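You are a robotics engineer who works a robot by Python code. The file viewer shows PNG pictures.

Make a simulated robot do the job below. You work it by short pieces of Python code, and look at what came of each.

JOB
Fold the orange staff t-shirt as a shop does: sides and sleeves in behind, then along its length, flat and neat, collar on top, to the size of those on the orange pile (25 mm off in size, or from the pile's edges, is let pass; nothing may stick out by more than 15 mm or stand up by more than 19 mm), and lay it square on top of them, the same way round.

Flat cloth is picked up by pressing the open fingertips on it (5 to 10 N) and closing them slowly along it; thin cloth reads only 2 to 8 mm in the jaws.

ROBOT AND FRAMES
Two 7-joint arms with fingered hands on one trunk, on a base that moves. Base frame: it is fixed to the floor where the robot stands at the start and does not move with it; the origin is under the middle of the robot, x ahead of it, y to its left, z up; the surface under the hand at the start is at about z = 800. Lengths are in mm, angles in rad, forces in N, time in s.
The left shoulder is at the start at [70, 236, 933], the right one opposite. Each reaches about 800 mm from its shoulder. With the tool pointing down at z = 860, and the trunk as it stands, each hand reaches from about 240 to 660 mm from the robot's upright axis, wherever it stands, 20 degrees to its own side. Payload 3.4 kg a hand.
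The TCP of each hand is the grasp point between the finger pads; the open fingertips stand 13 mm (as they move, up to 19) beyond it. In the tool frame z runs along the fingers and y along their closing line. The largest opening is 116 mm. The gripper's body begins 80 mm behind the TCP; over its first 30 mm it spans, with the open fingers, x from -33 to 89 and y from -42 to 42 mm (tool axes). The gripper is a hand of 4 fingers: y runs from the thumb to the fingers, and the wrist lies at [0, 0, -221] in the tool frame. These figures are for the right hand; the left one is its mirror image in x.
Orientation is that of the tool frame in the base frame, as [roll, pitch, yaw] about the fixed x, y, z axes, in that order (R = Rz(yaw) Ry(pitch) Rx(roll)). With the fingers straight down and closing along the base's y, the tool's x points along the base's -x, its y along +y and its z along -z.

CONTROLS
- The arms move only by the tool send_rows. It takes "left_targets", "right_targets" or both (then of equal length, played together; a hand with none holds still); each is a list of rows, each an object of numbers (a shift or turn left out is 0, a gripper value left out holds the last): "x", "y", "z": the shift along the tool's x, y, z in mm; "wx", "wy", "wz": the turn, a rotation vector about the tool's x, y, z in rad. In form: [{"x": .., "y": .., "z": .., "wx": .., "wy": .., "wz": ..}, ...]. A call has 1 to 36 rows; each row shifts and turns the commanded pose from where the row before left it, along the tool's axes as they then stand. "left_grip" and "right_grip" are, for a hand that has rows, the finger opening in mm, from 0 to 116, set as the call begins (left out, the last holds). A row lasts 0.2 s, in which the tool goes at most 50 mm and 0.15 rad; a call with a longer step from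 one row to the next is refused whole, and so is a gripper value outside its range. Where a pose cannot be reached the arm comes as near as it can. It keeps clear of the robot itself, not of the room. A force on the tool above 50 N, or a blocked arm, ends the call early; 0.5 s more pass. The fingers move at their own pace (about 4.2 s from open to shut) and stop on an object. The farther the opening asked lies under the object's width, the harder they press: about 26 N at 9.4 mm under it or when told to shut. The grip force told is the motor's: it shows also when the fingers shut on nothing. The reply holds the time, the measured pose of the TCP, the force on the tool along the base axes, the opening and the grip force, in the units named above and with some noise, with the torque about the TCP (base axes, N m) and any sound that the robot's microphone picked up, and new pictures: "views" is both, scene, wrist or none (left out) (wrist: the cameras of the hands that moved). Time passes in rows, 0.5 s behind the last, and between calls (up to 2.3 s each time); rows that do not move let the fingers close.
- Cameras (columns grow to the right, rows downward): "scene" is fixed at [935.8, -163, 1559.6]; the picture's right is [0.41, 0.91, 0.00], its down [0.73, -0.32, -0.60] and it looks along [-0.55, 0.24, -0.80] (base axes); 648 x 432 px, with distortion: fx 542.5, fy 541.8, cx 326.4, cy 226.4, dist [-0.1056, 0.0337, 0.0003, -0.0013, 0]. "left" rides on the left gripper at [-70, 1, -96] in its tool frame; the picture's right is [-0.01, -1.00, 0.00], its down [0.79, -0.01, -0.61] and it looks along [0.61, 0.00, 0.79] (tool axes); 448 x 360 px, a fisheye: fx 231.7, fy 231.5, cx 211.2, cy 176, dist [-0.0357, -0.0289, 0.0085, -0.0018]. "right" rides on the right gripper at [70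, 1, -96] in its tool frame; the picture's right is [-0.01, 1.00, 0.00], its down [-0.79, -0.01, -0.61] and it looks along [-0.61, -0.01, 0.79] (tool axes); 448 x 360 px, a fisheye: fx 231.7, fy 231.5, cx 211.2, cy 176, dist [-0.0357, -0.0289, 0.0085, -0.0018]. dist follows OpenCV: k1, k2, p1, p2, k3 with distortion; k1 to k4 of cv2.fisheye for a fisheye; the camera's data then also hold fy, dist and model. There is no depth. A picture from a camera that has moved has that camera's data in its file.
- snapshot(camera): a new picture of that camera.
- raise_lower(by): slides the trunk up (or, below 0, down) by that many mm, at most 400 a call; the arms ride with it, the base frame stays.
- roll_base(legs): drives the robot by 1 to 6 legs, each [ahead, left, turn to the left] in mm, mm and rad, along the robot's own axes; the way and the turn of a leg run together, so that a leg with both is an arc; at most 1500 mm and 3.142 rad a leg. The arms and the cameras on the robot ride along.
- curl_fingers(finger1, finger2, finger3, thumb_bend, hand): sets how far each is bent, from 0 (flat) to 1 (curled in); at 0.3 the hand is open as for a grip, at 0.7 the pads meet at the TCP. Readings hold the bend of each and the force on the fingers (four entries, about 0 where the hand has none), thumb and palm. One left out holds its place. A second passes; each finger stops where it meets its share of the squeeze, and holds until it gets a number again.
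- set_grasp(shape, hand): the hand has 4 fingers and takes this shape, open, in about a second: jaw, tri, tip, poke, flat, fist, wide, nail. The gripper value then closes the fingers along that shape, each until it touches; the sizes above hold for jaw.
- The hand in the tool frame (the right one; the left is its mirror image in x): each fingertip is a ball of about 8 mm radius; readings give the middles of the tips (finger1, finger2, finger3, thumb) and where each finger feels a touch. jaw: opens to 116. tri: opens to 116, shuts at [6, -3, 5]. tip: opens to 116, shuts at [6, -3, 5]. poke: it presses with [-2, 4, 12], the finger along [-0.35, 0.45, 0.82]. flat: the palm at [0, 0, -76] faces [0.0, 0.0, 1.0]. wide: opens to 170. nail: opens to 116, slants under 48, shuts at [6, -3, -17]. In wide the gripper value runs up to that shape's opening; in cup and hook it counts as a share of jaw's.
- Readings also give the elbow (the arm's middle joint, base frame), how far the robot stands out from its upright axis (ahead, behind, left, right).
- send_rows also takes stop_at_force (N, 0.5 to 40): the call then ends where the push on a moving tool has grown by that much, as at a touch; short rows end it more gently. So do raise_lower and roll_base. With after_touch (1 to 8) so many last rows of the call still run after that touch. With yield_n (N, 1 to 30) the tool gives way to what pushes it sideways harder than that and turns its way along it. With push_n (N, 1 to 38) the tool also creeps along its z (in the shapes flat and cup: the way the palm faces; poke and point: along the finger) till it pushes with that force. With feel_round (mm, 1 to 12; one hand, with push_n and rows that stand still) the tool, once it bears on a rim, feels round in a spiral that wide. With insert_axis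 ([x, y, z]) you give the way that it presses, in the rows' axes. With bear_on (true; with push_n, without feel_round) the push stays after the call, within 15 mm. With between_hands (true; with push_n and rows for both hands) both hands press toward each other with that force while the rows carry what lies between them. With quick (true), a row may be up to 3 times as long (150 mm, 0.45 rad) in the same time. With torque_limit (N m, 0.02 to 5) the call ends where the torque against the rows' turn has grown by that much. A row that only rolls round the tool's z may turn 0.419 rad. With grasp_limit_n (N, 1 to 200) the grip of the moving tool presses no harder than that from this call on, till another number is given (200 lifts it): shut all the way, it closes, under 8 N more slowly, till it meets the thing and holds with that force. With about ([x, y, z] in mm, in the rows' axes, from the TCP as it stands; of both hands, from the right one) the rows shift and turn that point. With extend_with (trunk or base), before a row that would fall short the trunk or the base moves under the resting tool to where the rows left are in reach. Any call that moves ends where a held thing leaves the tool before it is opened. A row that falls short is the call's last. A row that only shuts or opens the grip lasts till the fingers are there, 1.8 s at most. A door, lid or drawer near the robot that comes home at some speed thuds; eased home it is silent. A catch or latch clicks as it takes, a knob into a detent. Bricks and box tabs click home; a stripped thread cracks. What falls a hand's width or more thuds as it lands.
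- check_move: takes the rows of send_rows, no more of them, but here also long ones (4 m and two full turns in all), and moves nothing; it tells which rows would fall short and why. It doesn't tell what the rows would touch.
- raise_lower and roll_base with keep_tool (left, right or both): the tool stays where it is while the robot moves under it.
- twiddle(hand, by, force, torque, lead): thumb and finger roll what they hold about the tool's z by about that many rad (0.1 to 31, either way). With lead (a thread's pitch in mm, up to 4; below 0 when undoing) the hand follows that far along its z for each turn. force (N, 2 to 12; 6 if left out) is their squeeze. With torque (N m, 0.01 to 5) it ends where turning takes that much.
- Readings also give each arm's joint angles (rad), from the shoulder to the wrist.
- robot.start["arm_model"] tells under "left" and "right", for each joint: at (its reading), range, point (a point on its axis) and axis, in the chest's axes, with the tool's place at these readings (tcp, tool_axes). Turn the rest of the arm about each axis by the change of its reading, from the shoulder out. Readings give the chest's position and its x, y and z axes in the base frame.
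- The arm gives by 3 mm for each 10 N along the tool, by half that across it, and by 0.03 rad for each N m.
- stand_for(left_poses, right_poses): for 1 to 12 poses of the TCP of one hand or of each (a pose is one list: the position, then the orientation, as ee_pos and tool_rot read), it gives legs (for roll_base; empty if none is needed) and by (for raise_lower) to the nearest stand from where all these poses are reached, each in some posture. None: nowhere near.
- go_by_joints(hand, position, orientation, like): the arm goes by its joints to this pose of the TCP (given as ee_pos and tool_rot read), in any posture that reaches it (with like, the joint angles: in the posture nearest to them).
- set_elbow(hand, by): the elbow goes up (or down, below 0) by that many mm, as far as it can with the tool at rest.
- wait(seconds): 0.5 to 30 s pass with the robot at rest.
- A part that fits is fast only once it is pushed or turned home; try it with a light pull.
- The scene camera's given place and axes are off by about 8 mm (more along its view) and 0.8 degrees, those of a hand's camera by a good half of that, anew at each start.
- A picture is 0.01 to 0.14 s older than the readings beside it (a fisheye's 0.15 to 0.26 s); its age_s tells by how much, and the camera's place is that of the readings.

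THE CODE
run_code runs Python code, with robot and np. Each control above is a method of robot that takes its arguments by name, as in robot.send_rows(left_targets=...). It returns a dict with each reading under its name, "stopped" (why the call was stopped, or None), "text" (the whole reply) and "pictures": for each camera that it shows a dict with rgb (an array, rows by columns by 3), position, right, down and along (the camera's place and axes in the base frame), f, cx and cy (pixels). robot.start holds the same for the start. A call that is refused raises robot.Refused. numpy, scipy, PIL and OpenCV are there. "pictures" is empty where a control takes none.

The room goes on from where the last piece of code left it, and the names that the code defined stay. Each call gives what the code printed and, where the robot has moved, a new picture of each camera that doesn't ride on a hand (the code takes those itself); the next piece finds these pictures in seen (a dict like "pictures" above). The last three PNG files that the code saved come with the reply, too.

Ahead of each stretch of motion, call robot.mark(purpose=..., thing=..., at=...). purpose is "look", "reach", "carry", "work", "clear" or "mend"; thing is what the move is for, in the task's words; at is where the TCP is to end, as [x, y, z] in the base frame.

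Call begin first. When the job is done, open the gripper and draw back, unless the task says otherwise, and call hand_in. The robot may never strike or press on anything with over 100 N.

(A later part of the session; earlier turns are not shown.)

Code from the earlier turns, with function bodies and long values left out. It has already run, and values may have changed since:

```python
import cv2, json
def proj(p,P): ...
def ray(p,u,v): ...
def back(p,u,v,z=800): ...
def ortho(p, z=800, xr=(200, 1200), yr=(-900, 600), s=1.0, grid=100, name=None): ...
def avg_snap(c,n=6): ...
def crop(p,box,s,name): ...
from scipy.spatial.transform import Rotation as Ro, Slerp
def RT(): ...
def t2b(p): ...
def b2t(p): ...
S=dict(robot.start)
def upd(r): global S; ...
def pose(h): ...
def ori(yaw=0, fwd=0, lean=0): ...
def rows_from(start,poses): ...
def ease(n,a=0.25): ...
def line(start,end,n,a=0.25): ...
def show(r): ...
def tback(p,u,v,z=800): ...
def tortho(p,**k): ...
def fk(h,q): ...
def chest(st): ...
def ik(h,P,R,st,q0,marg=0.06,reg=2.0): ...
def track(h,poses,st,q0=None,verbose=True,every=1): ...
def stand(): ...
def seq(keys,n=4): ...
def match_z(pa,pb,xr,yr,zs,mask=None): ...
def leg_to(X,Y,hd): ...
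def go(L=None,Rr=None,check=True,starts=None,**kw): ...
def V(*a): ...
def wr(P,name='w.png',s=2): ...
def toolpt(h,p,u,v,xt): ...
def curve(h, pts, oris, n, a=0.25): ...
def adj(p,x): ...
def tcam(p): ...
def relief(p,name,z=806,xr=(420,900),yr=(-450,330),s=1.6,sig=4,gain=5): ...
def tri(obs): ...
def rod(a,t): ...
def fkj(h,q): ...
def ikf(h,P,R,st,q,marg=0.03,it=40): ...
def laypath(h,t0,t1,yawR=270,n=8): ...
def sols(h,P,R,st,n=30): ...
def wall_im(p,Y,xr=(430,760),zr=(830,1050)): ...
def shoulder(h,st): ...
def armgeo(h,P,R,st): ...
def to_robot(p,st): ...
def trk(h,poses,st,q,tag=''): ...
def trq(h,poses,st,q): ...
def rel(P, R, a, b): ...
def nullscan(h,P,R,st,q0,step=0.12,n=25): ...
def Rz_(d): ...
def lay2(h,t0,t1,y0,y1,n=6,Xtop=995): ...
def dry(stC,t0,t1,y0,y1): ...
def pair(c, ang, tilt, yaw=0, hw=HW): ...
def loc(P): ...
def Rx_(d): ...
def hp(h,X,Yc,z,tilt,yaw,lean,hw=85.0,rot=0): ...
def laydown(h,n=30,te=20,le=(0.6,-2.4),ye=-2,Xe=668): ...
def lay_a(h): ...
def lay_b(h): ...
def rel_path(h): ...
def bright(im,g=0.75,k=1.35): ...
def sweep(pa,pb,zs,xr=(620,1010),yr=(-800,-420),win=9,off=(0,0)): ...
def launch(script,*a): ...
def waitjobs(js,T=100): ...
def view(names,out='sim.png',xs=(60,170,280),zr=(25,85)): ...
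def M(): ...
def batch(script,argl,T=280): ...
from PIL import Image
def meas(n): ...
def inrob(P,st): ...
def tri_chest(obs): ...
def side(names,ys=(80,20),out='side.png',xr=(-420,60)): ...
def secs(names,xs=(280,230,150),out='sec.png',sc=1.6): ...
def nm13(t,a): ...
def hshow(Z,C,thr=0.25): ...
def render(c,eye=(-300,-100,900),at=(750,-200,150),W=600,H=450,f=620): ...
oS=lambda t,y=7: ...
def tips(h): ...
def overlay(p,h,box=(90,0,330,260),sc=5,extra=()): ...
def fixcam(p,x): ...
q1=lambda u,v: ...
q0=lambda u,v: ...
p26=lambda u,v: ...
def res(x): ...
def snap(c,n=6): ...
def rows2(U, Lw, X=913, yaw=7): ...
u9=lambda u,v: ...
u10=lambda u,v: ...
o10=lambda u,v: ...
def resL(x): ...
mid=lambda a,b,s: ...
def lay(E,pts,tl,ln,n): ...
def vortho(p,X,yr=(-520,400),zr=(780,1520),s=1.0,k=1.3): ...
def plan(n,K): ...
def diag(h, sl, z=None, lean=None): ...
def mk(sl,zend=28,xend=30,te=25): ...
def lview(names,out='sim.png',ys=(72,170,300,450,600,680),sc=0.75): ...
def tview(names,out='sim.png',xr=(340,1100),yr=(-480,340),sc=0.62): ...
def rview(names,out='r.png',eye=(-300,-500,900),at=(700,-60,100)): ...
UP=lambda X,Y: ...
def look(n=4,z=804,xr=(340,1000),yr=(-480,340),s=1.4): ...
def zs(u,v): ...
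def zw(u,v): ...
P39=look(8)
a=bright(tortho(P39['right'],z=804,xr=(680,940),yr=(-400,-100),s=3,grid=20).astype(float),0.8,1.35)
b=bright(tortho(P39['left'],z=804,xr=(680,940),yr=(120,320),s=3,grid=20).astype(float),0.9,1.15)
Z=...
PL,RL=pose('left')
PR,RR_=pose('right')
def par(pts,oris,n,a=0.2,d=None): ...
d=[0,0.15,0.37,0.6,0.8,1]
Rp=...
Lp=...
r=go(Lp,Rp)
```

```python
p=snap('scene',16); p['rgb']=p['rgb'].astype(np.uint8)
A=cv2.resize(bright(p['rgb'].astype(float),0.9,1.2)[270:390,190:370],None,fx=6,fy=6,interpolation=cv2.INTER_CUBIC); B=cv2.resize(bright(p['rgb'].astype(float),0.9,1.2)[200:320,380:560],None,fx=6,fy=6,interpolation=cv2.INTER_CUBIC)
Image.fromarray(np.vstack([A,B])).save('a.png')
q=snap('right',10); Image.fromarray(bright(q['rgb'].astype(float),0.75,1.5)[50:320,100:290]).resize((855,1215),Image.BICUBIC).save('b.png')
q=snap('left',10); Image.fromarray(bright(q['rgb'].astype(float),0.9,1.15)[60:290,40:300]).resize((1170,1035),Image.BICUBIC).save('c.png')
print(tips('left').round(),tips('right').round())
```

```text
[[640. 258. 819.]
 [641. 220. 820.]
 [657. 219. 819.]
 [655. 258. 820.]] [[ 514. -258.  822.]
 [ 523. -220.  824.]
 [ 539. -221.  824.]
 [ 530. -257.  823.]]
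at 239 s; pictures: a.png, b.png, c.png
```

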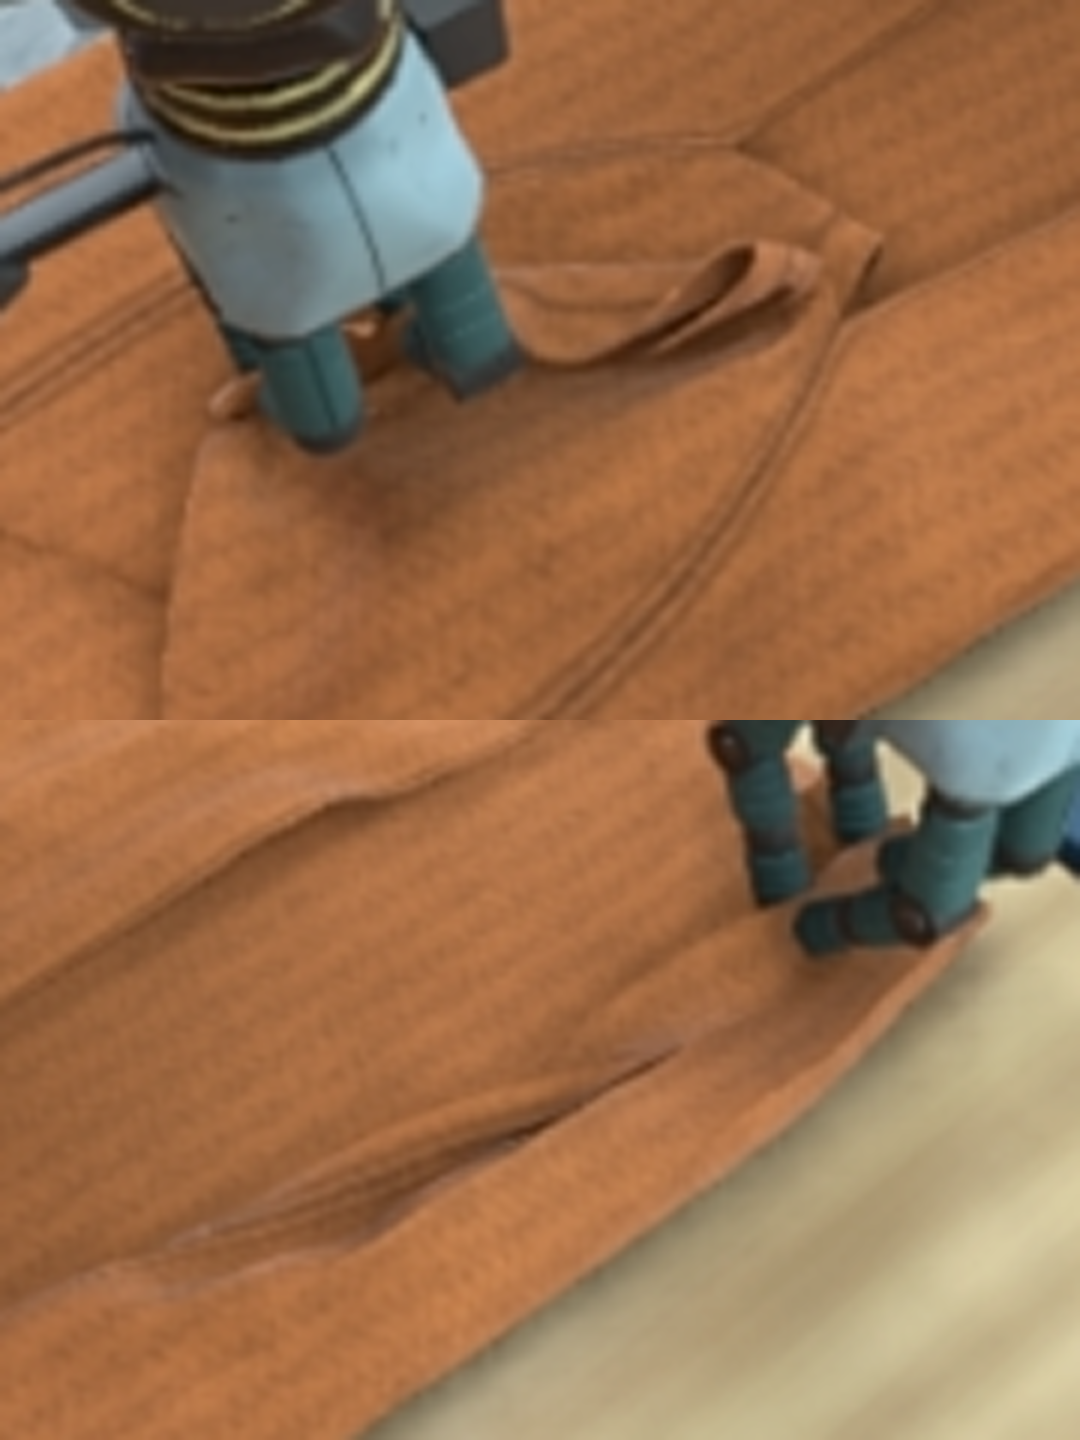

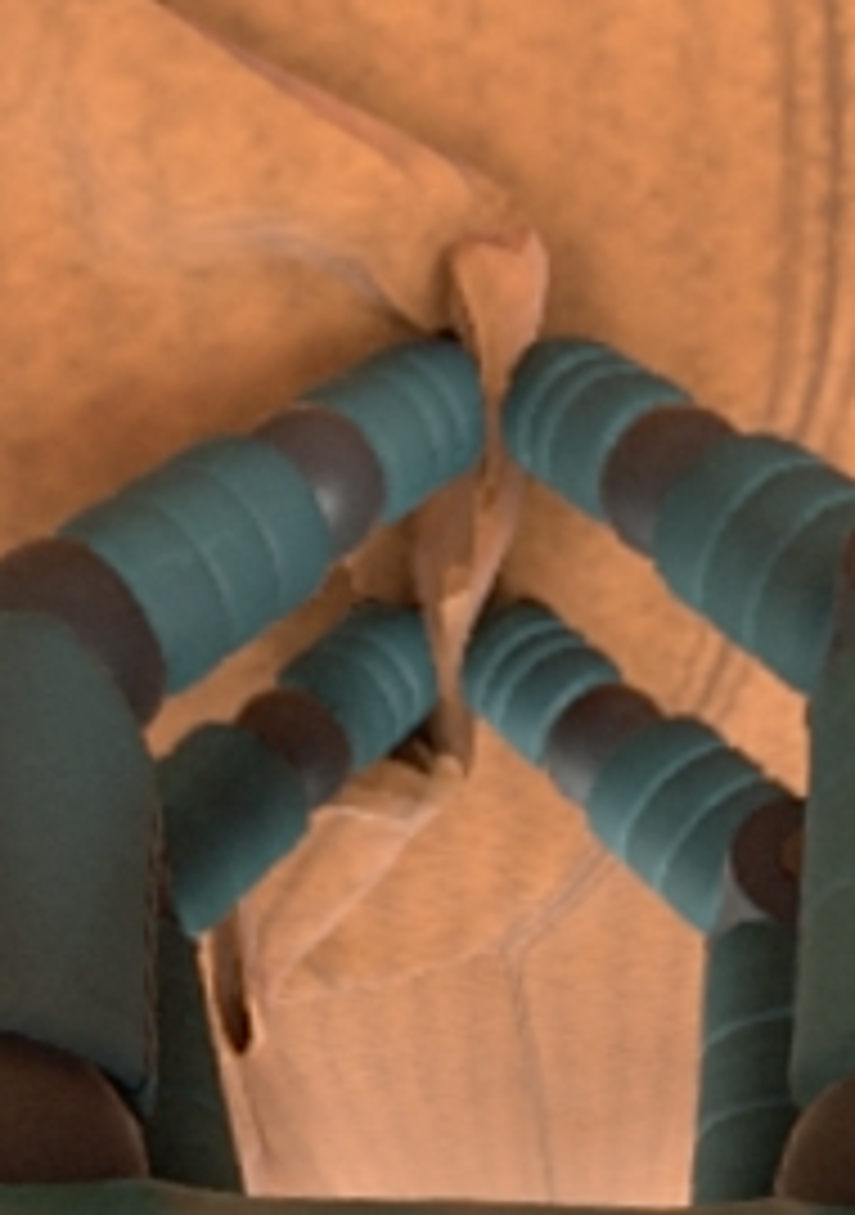

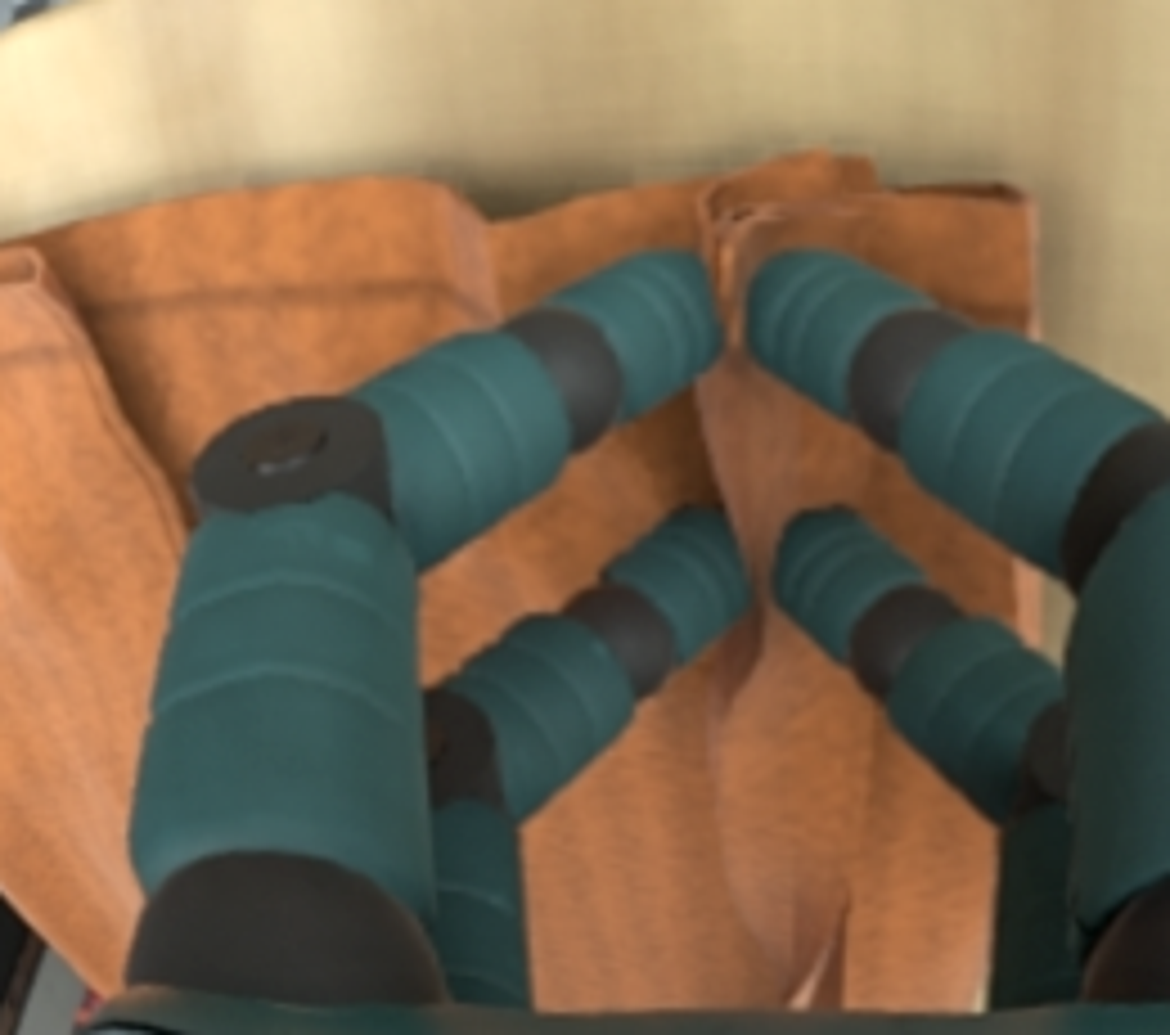

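```python
robot.mark(purpose='clear',thing='orange staff t-shirt',at=t2b([505,-239,885]).round().tolist())
PL,RL=pose('left'); PR,RR_=pose('right')
Lp=line((PL,RL),(PL+V(-8,0,6),RL),6,0); Lp+=line(Lp[-1],(PL+V(-22,0,60),RL),5,0.2)
Rp=line((PR,RR_),(PR+V(-8,0,5),RR_),6,0); Rp+=line(Rp[-1],(PR+V(-18,0,57),RR_),5,0.2)
r=go(Lp,Rp,left_grip=46,right_grip=46)
P42=look(8)
```

```text
stopped: None t 242.0
left T [627.9 238.2 883.4] z_t [-0.    0.01 -1.  ] y_t [-1.    0.07  0.  ] F [-0.4 -0.4 -0.3] w 46.5 gf 0.0 elb [ 456.  436. 1258.] q [1.267, 1.257, -1.922, 2.096, -2.016, 1.089, 0.887]
right T [ 507.5 -239.   884.8] z_t [-0.  0. -1.] y_t [-1.    0.08  0.  ] F [-0.3 -0.5 -0.2] w 47.1 gf 0.0 elb [ 367. -509. 1137.] q [-0.077, 1.014, -0.836, 2.459, -2.602, 1.55, 1.22]
base T [284.9 -50.8] 0.5 chest z 1300.7 out [410.0, 260.0, 560.0, 530.0]
at 242 s; pictures: scene, w.png, s.png, a.png
```

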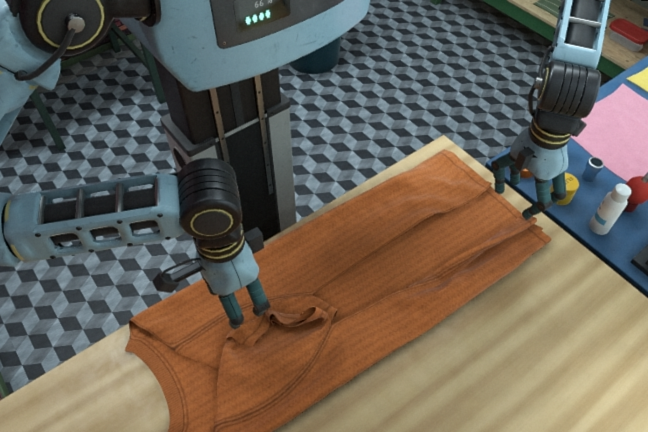

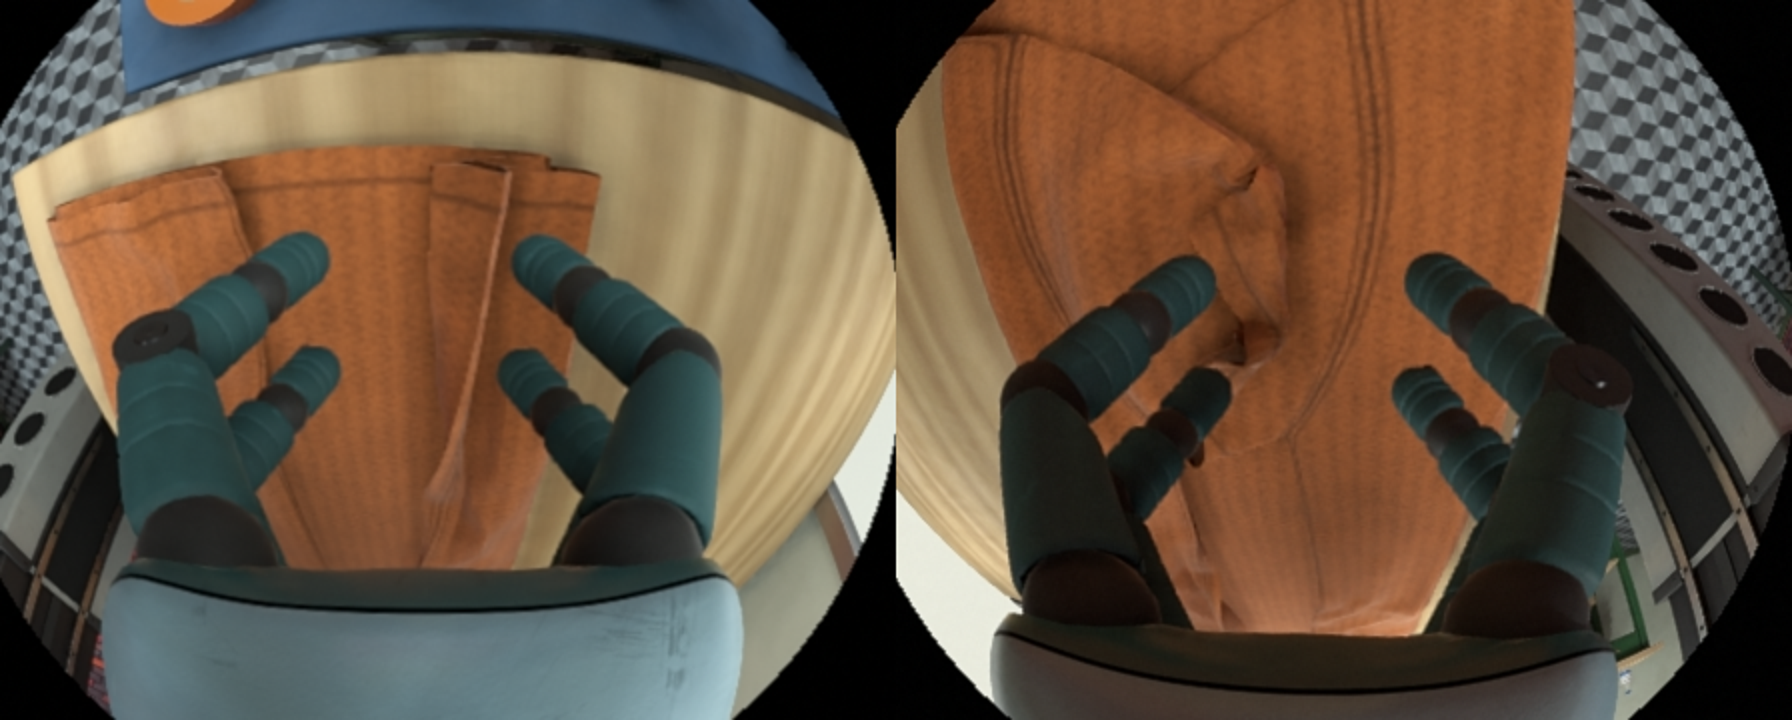

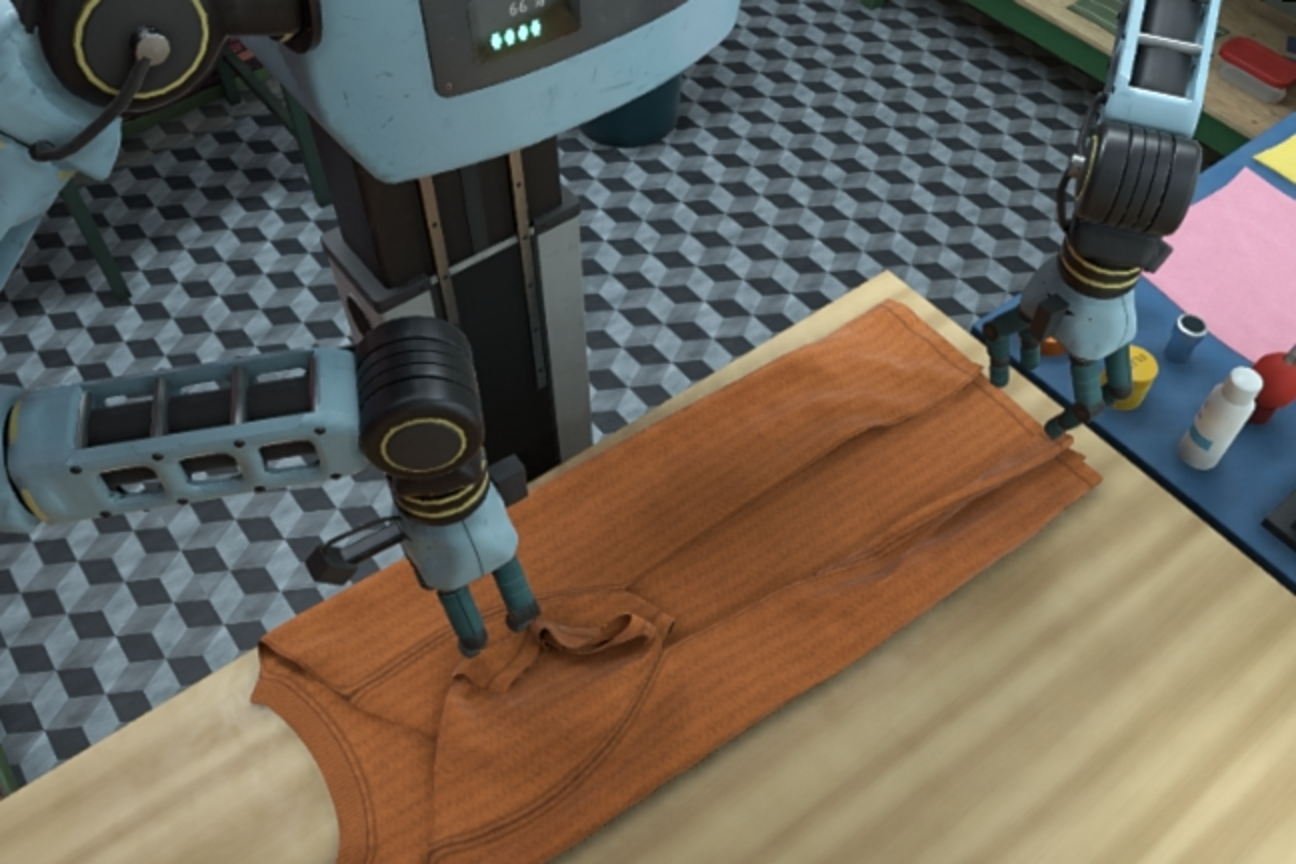

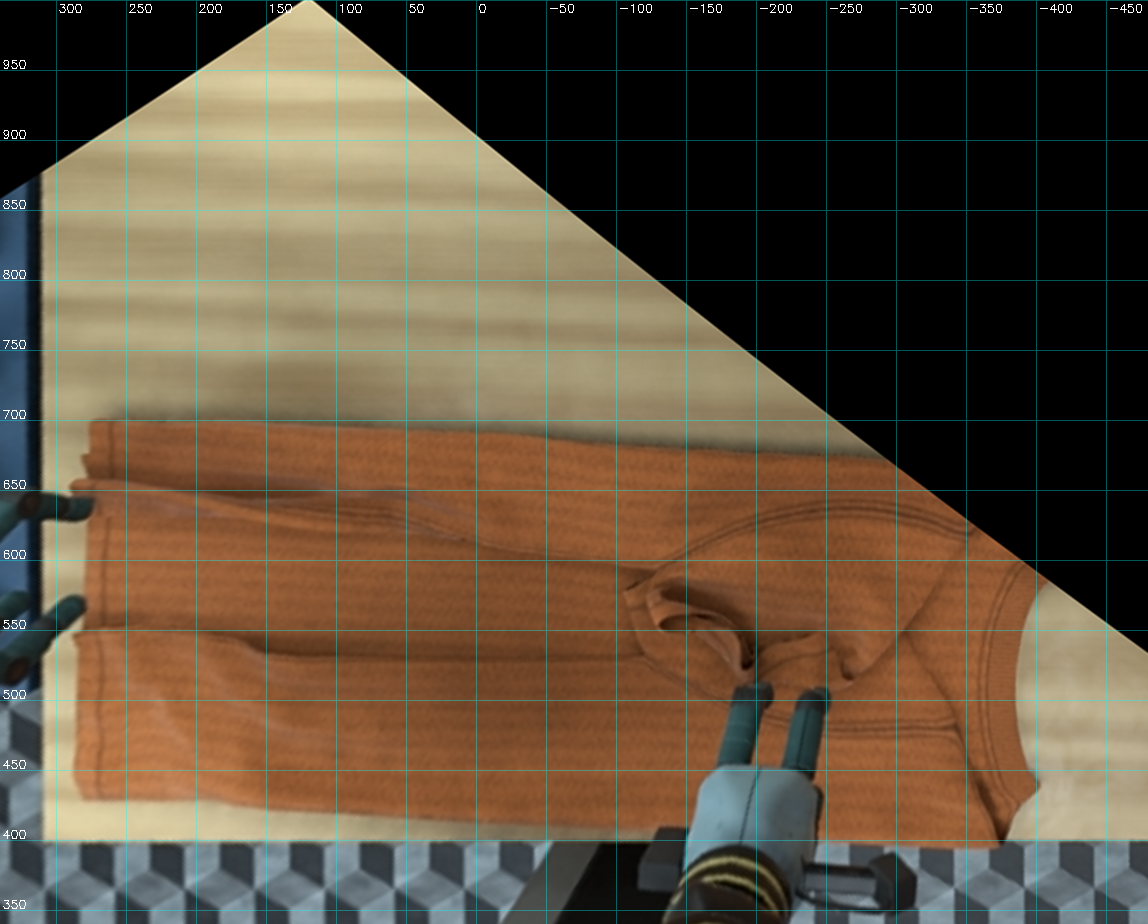

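```python
print('hem tail corner',tri([(P42['scene'],535.6,218.2),(P42['left'],255.5,85)]))
print('hem crease corner',tri([(P42['scene'],550.5,239.5),(P42['left'],300,88)]))
print('sleeve tip',tri([(P42['scene'],253.5,345),(P42['right'],(1196-896)/2,205/2)]))
a=bright(tortho(P42['right'],z=815,xr=(460,700),yr=(-330,-80),s=3.2,grid=20).astype(float),0.8,1.35); b=bright(tortho(P42['scene'],z=815,xr=(460,700),yr=(-330,-80),s=3.2,grid=20).astype(float),0.9,1.2)
Image.fromarray(np.hstack([b,a])).save('a.png')
a=bright(tortho(P42['left'],z=815,xr=(560,720),yr=(30,300),s=3,grid=20).astype(float),0.9,1.15); b=bright(tortho(P42['scene'],z=815,xr=(560,720),yr=(30,300),s=3,grid=20).astype(float),0.9,1.2)
Image.fromarray(np.hstack([b,a])).save('b.png')
```

```text
hem tail corner (array([661.17387122, 267.50786869, 829.59930067]), [0.1, 0.1])
hem crease corner (array([701.72572092, 263.30434206, 815.10596637]), [1.4, 1.4])
sleeve tip (array([ 552.74432635, -250.3155126 ,  807.21179406]), [7.7, 7.7])
at 242 s; pictures: a.png, b.png
```

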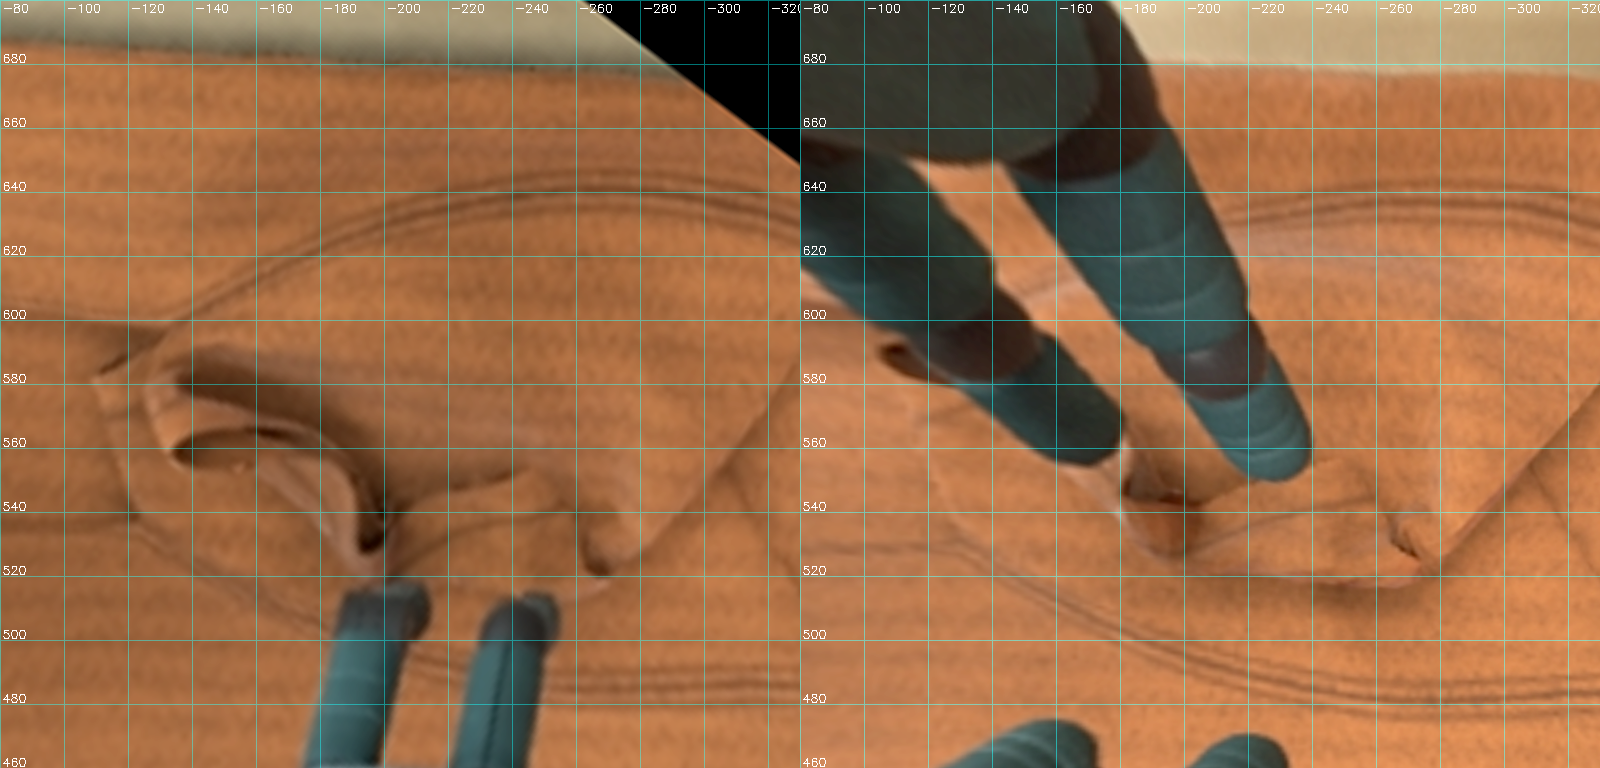

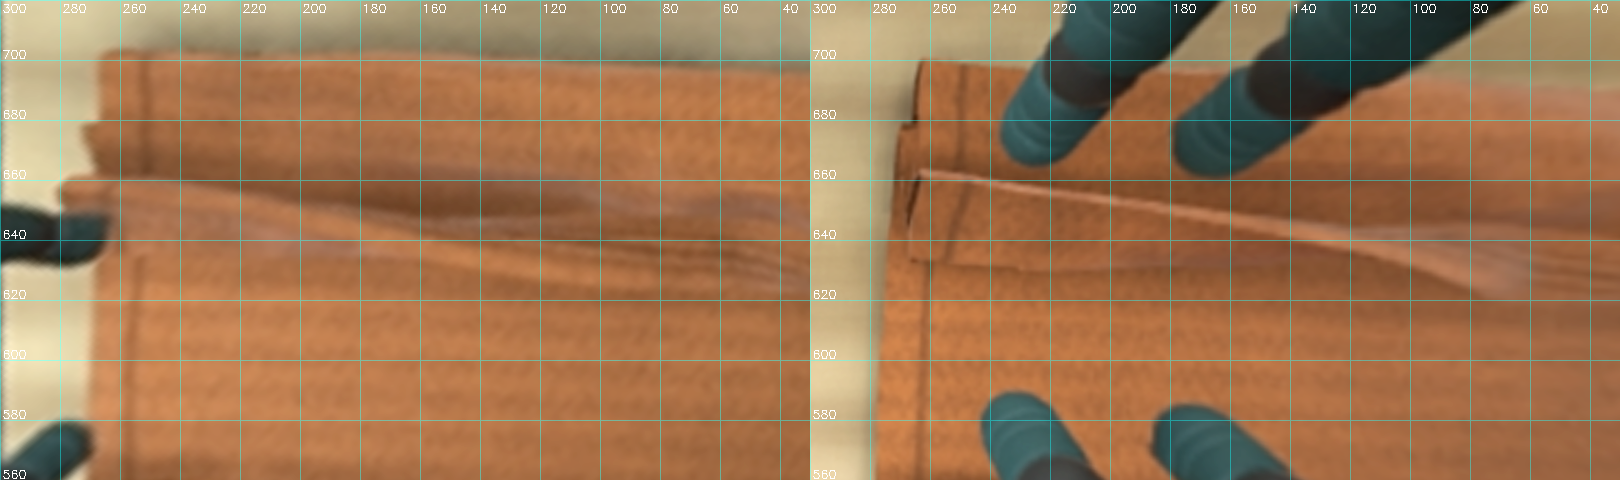

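```python
robot.mark(purpose='work',thing='orange staff t-shirt',at=t2b([587,-213,822]).round().tolist())
PL,RL=pose('left'); PR,RR_=pose('right')
OL=ori(88,-2); OR_=Rz_(-10)@ori(90,-1.5)
Lp=curve('l',[PL,V(668,222,872),V(683,216,848),V(683,216,822)],[RL,OL,OL,OL],11,0.2)
Rp=curve('r',[PR,V(568,-220,875),V(587,-213,850),V(587,-213,826)],[RR_,OR_,OR_,OR_],11,0.2)
r=go(Lp,Rp,left_grip=0,right_grip=0)
Z=[dict(x=0)]*7
r=upd(robot.send_rows(left_targets=Z,right_targets=Z,push_n=3.5)); show(r)
print(tips('left').round(),tips('right').round())
P43=look(4)
```

```text
stopped: None t 244.8
left T [682.9 215.7 822.7] z_t [-0.03 -0.01 -1.  ] y_t [-1.    0.04  0.03] F [ 0.2 -0.5  0.1] w 0.0 gf 26.3 elb [ 517.  393. 1226.] q [1.201, 0.955, -1.934, 1.719, -1.908, 0.979, 0.855]
right T [ 586.8 -213.1  826.1] z_t [-0.02  0.   -1.  ] y_t [-0.98  0.17  0.02] F [ 0.1 -0.5  0.9] w 0.0 gf 25.6 elb [ 404. -453. 1085.] q [0.117, 0.726, -0.871, 2.047, -2.58, 1.539, 1.129]
base T [284.9 -50.8] 0.5 chest z 1300.2 out [460.0, 260.0, 520.0, 470.0]
stopped: None t 246.5
left T [682.5 215.9 819.6] z_t [-0.03 -0.   -1.  ] y_t [-1.    0.04  0.03] F [ 0.1 -0.2  3.7] w 0.0 gf 25.9 elb [ 518.  392. 1224.] q [1.194, 0.949, -1.934, 1.71, -1.911, 0.974, 0.855]
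right T [ 586.7 -213.3  821.8] z_t [-0.02  0.   -1.  ] y_t [-0.98  0.17  0.02] F [ 0.3 -1.1  1.5] w 0.0 gf 25.6 elb [ 403. -452. 1084.] q [0.117, 0.723, -0.874, 2.033, -2.585, 1.527, 1.126]
base T [284.9 -50.8] 0.5 chest z 1300.3 out [460.0, 260.0, 520.0, 470.0]
[[678. 235. 814.]
 [677. 198. 816.]
 [687. 197. 815.]
 [687. 235. 815.]] [[ 577. -230.  818.]
 [ 588. -195.  819.]
 [ 597. -196.  819.]
 [ 587. -231.  819.]]
at 247 s; pictures: scene, w.png, s.png, a.png
```

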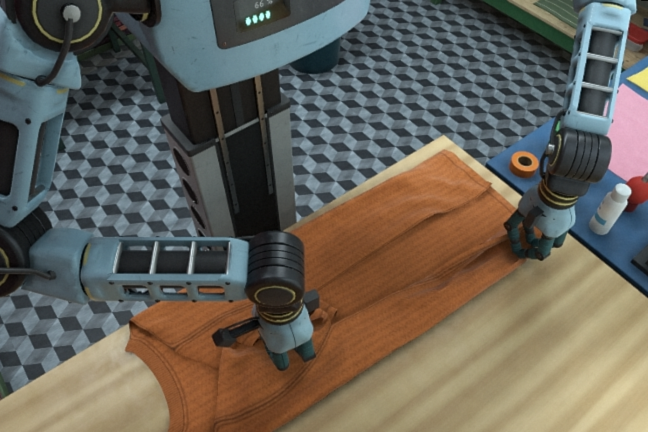

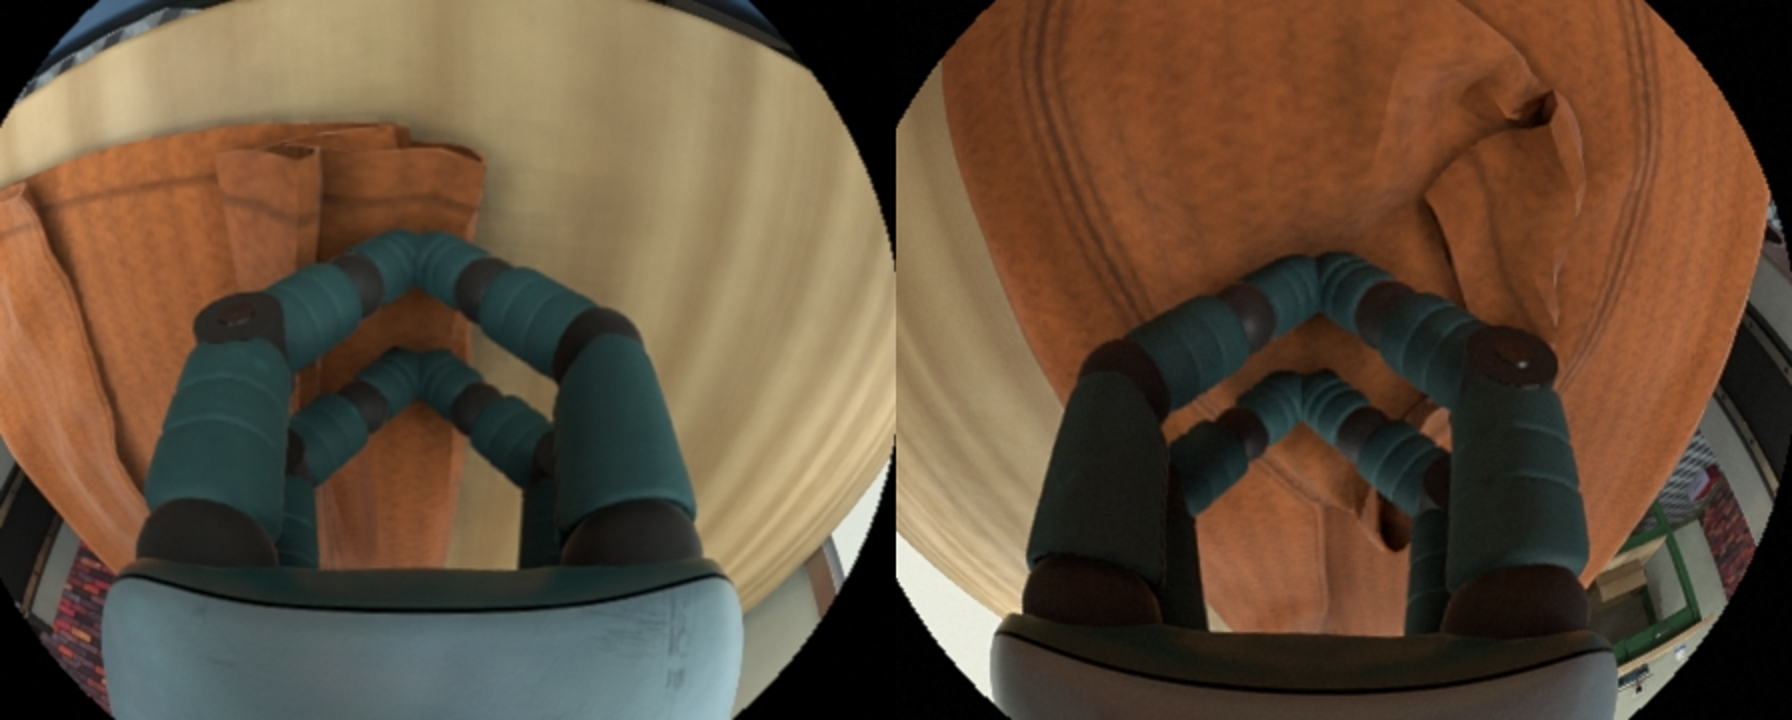

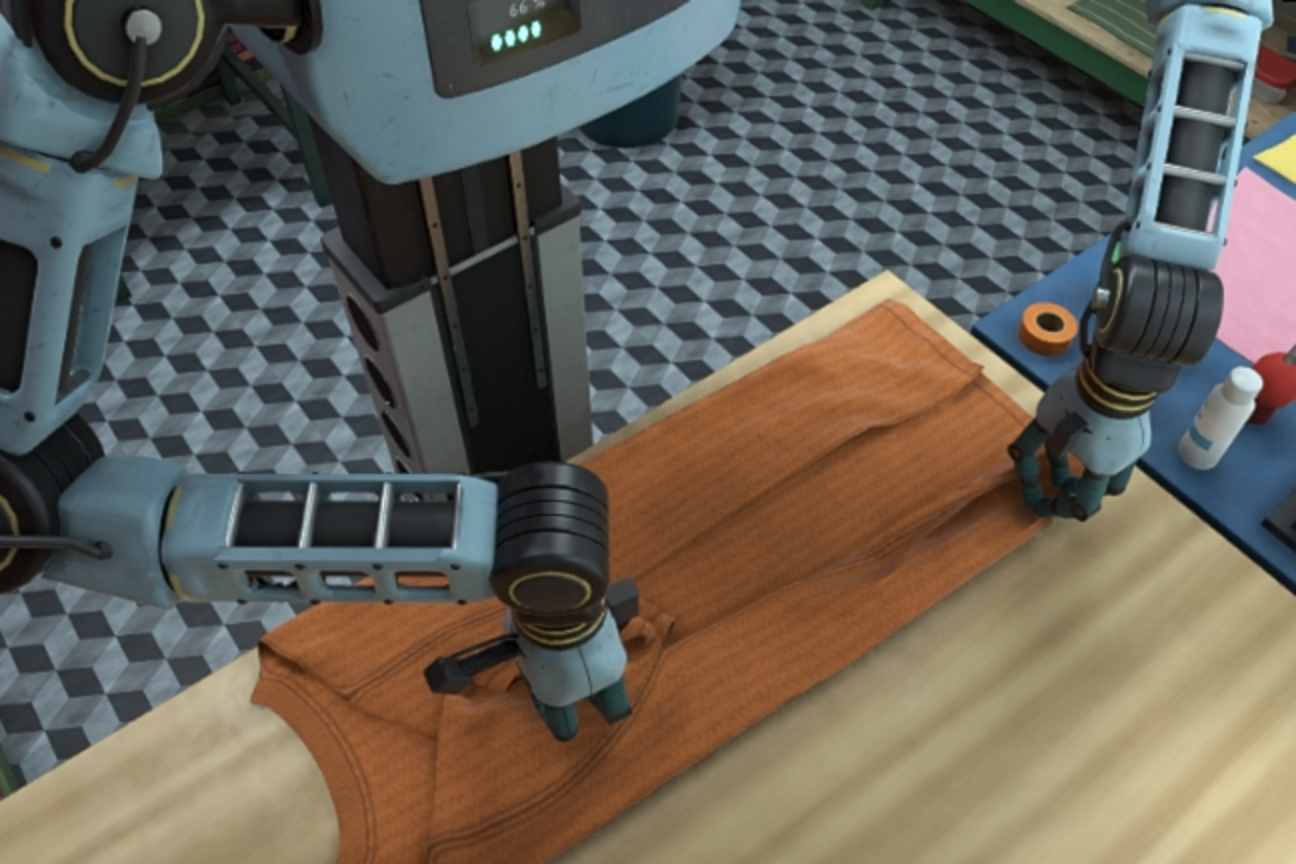

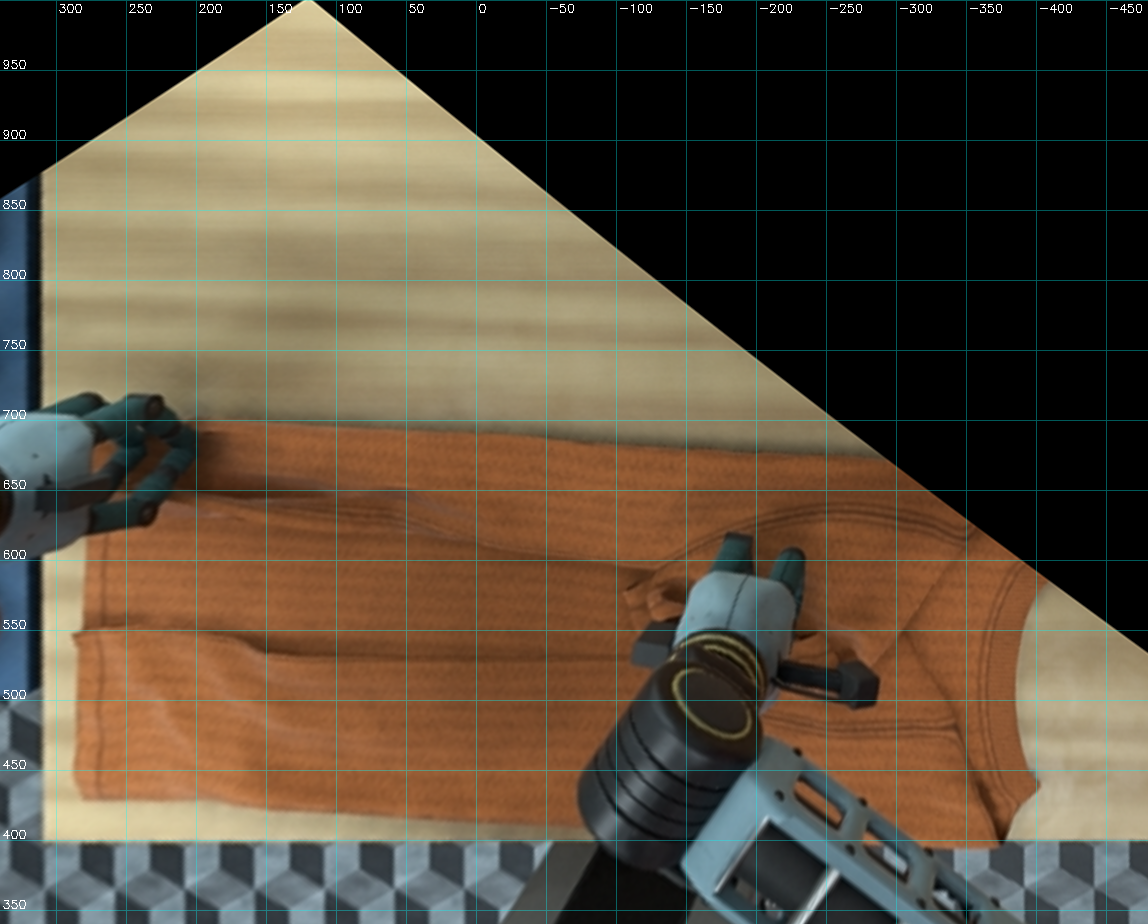

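```python
robot.mark(purpose='work',thing='orange staff t-shirt',at=t2b([530,-203,822]).round().tolist())
ZL=[dict(x=0)]+[dict(y=2.75)]*16+[dict(x=0)]*6; ZR=[dict(x=0)]+[dict(y=2.75)]*22
r=upd(robot.send_rows(left_targets=ZL,right_targets=ZR,left_grip=84,right_grip=116,push_n=3.5)); show(r)
print(tips('left').round(),tips('right').round())
P44=look(6)
```

```text
stopped: None t 252.7
left T [636.9 217.6 815.5] z_t [-0.04 -0.   -1.  ] y_t [-1.    0.04  0.04] F [ 1.6 -0.7  4. ] w 83.7 gf 0.1 elb [ 498.  407. 1225.] q [1.159, 1.037, -1.962, 1.855, -2.019, 0.97, 0.953]
right T [ 526.9 -202.5  820.1] z_t [-0.02  0.   -1.  ] y_t [-0.98  0.17  0.02] F [ 1.7 -0.5  3.1] w 115.6 gf 0.0 elb [ 374. -462. 1088.] q [-0.01, 0.771, -0.942, 2.171, -2.712, 1.51, 1.243]
base T [284.9 -50.8] 0.5 chest z 1300.3 out [420.0, 260.0, 530.0, 480.0]
[[589. 238. 812.]
 [586. 200. 812.]
 [686. 196. 808.]
 [687. 235. 810.]] [[ 459. -210.  817.]
 [ 466. -173.  816.]
 [ 595. -195.  814.]
 [ 589. -231.  814.]]
at 253 s; pictures: scene, w.png, s.png, a.png
```

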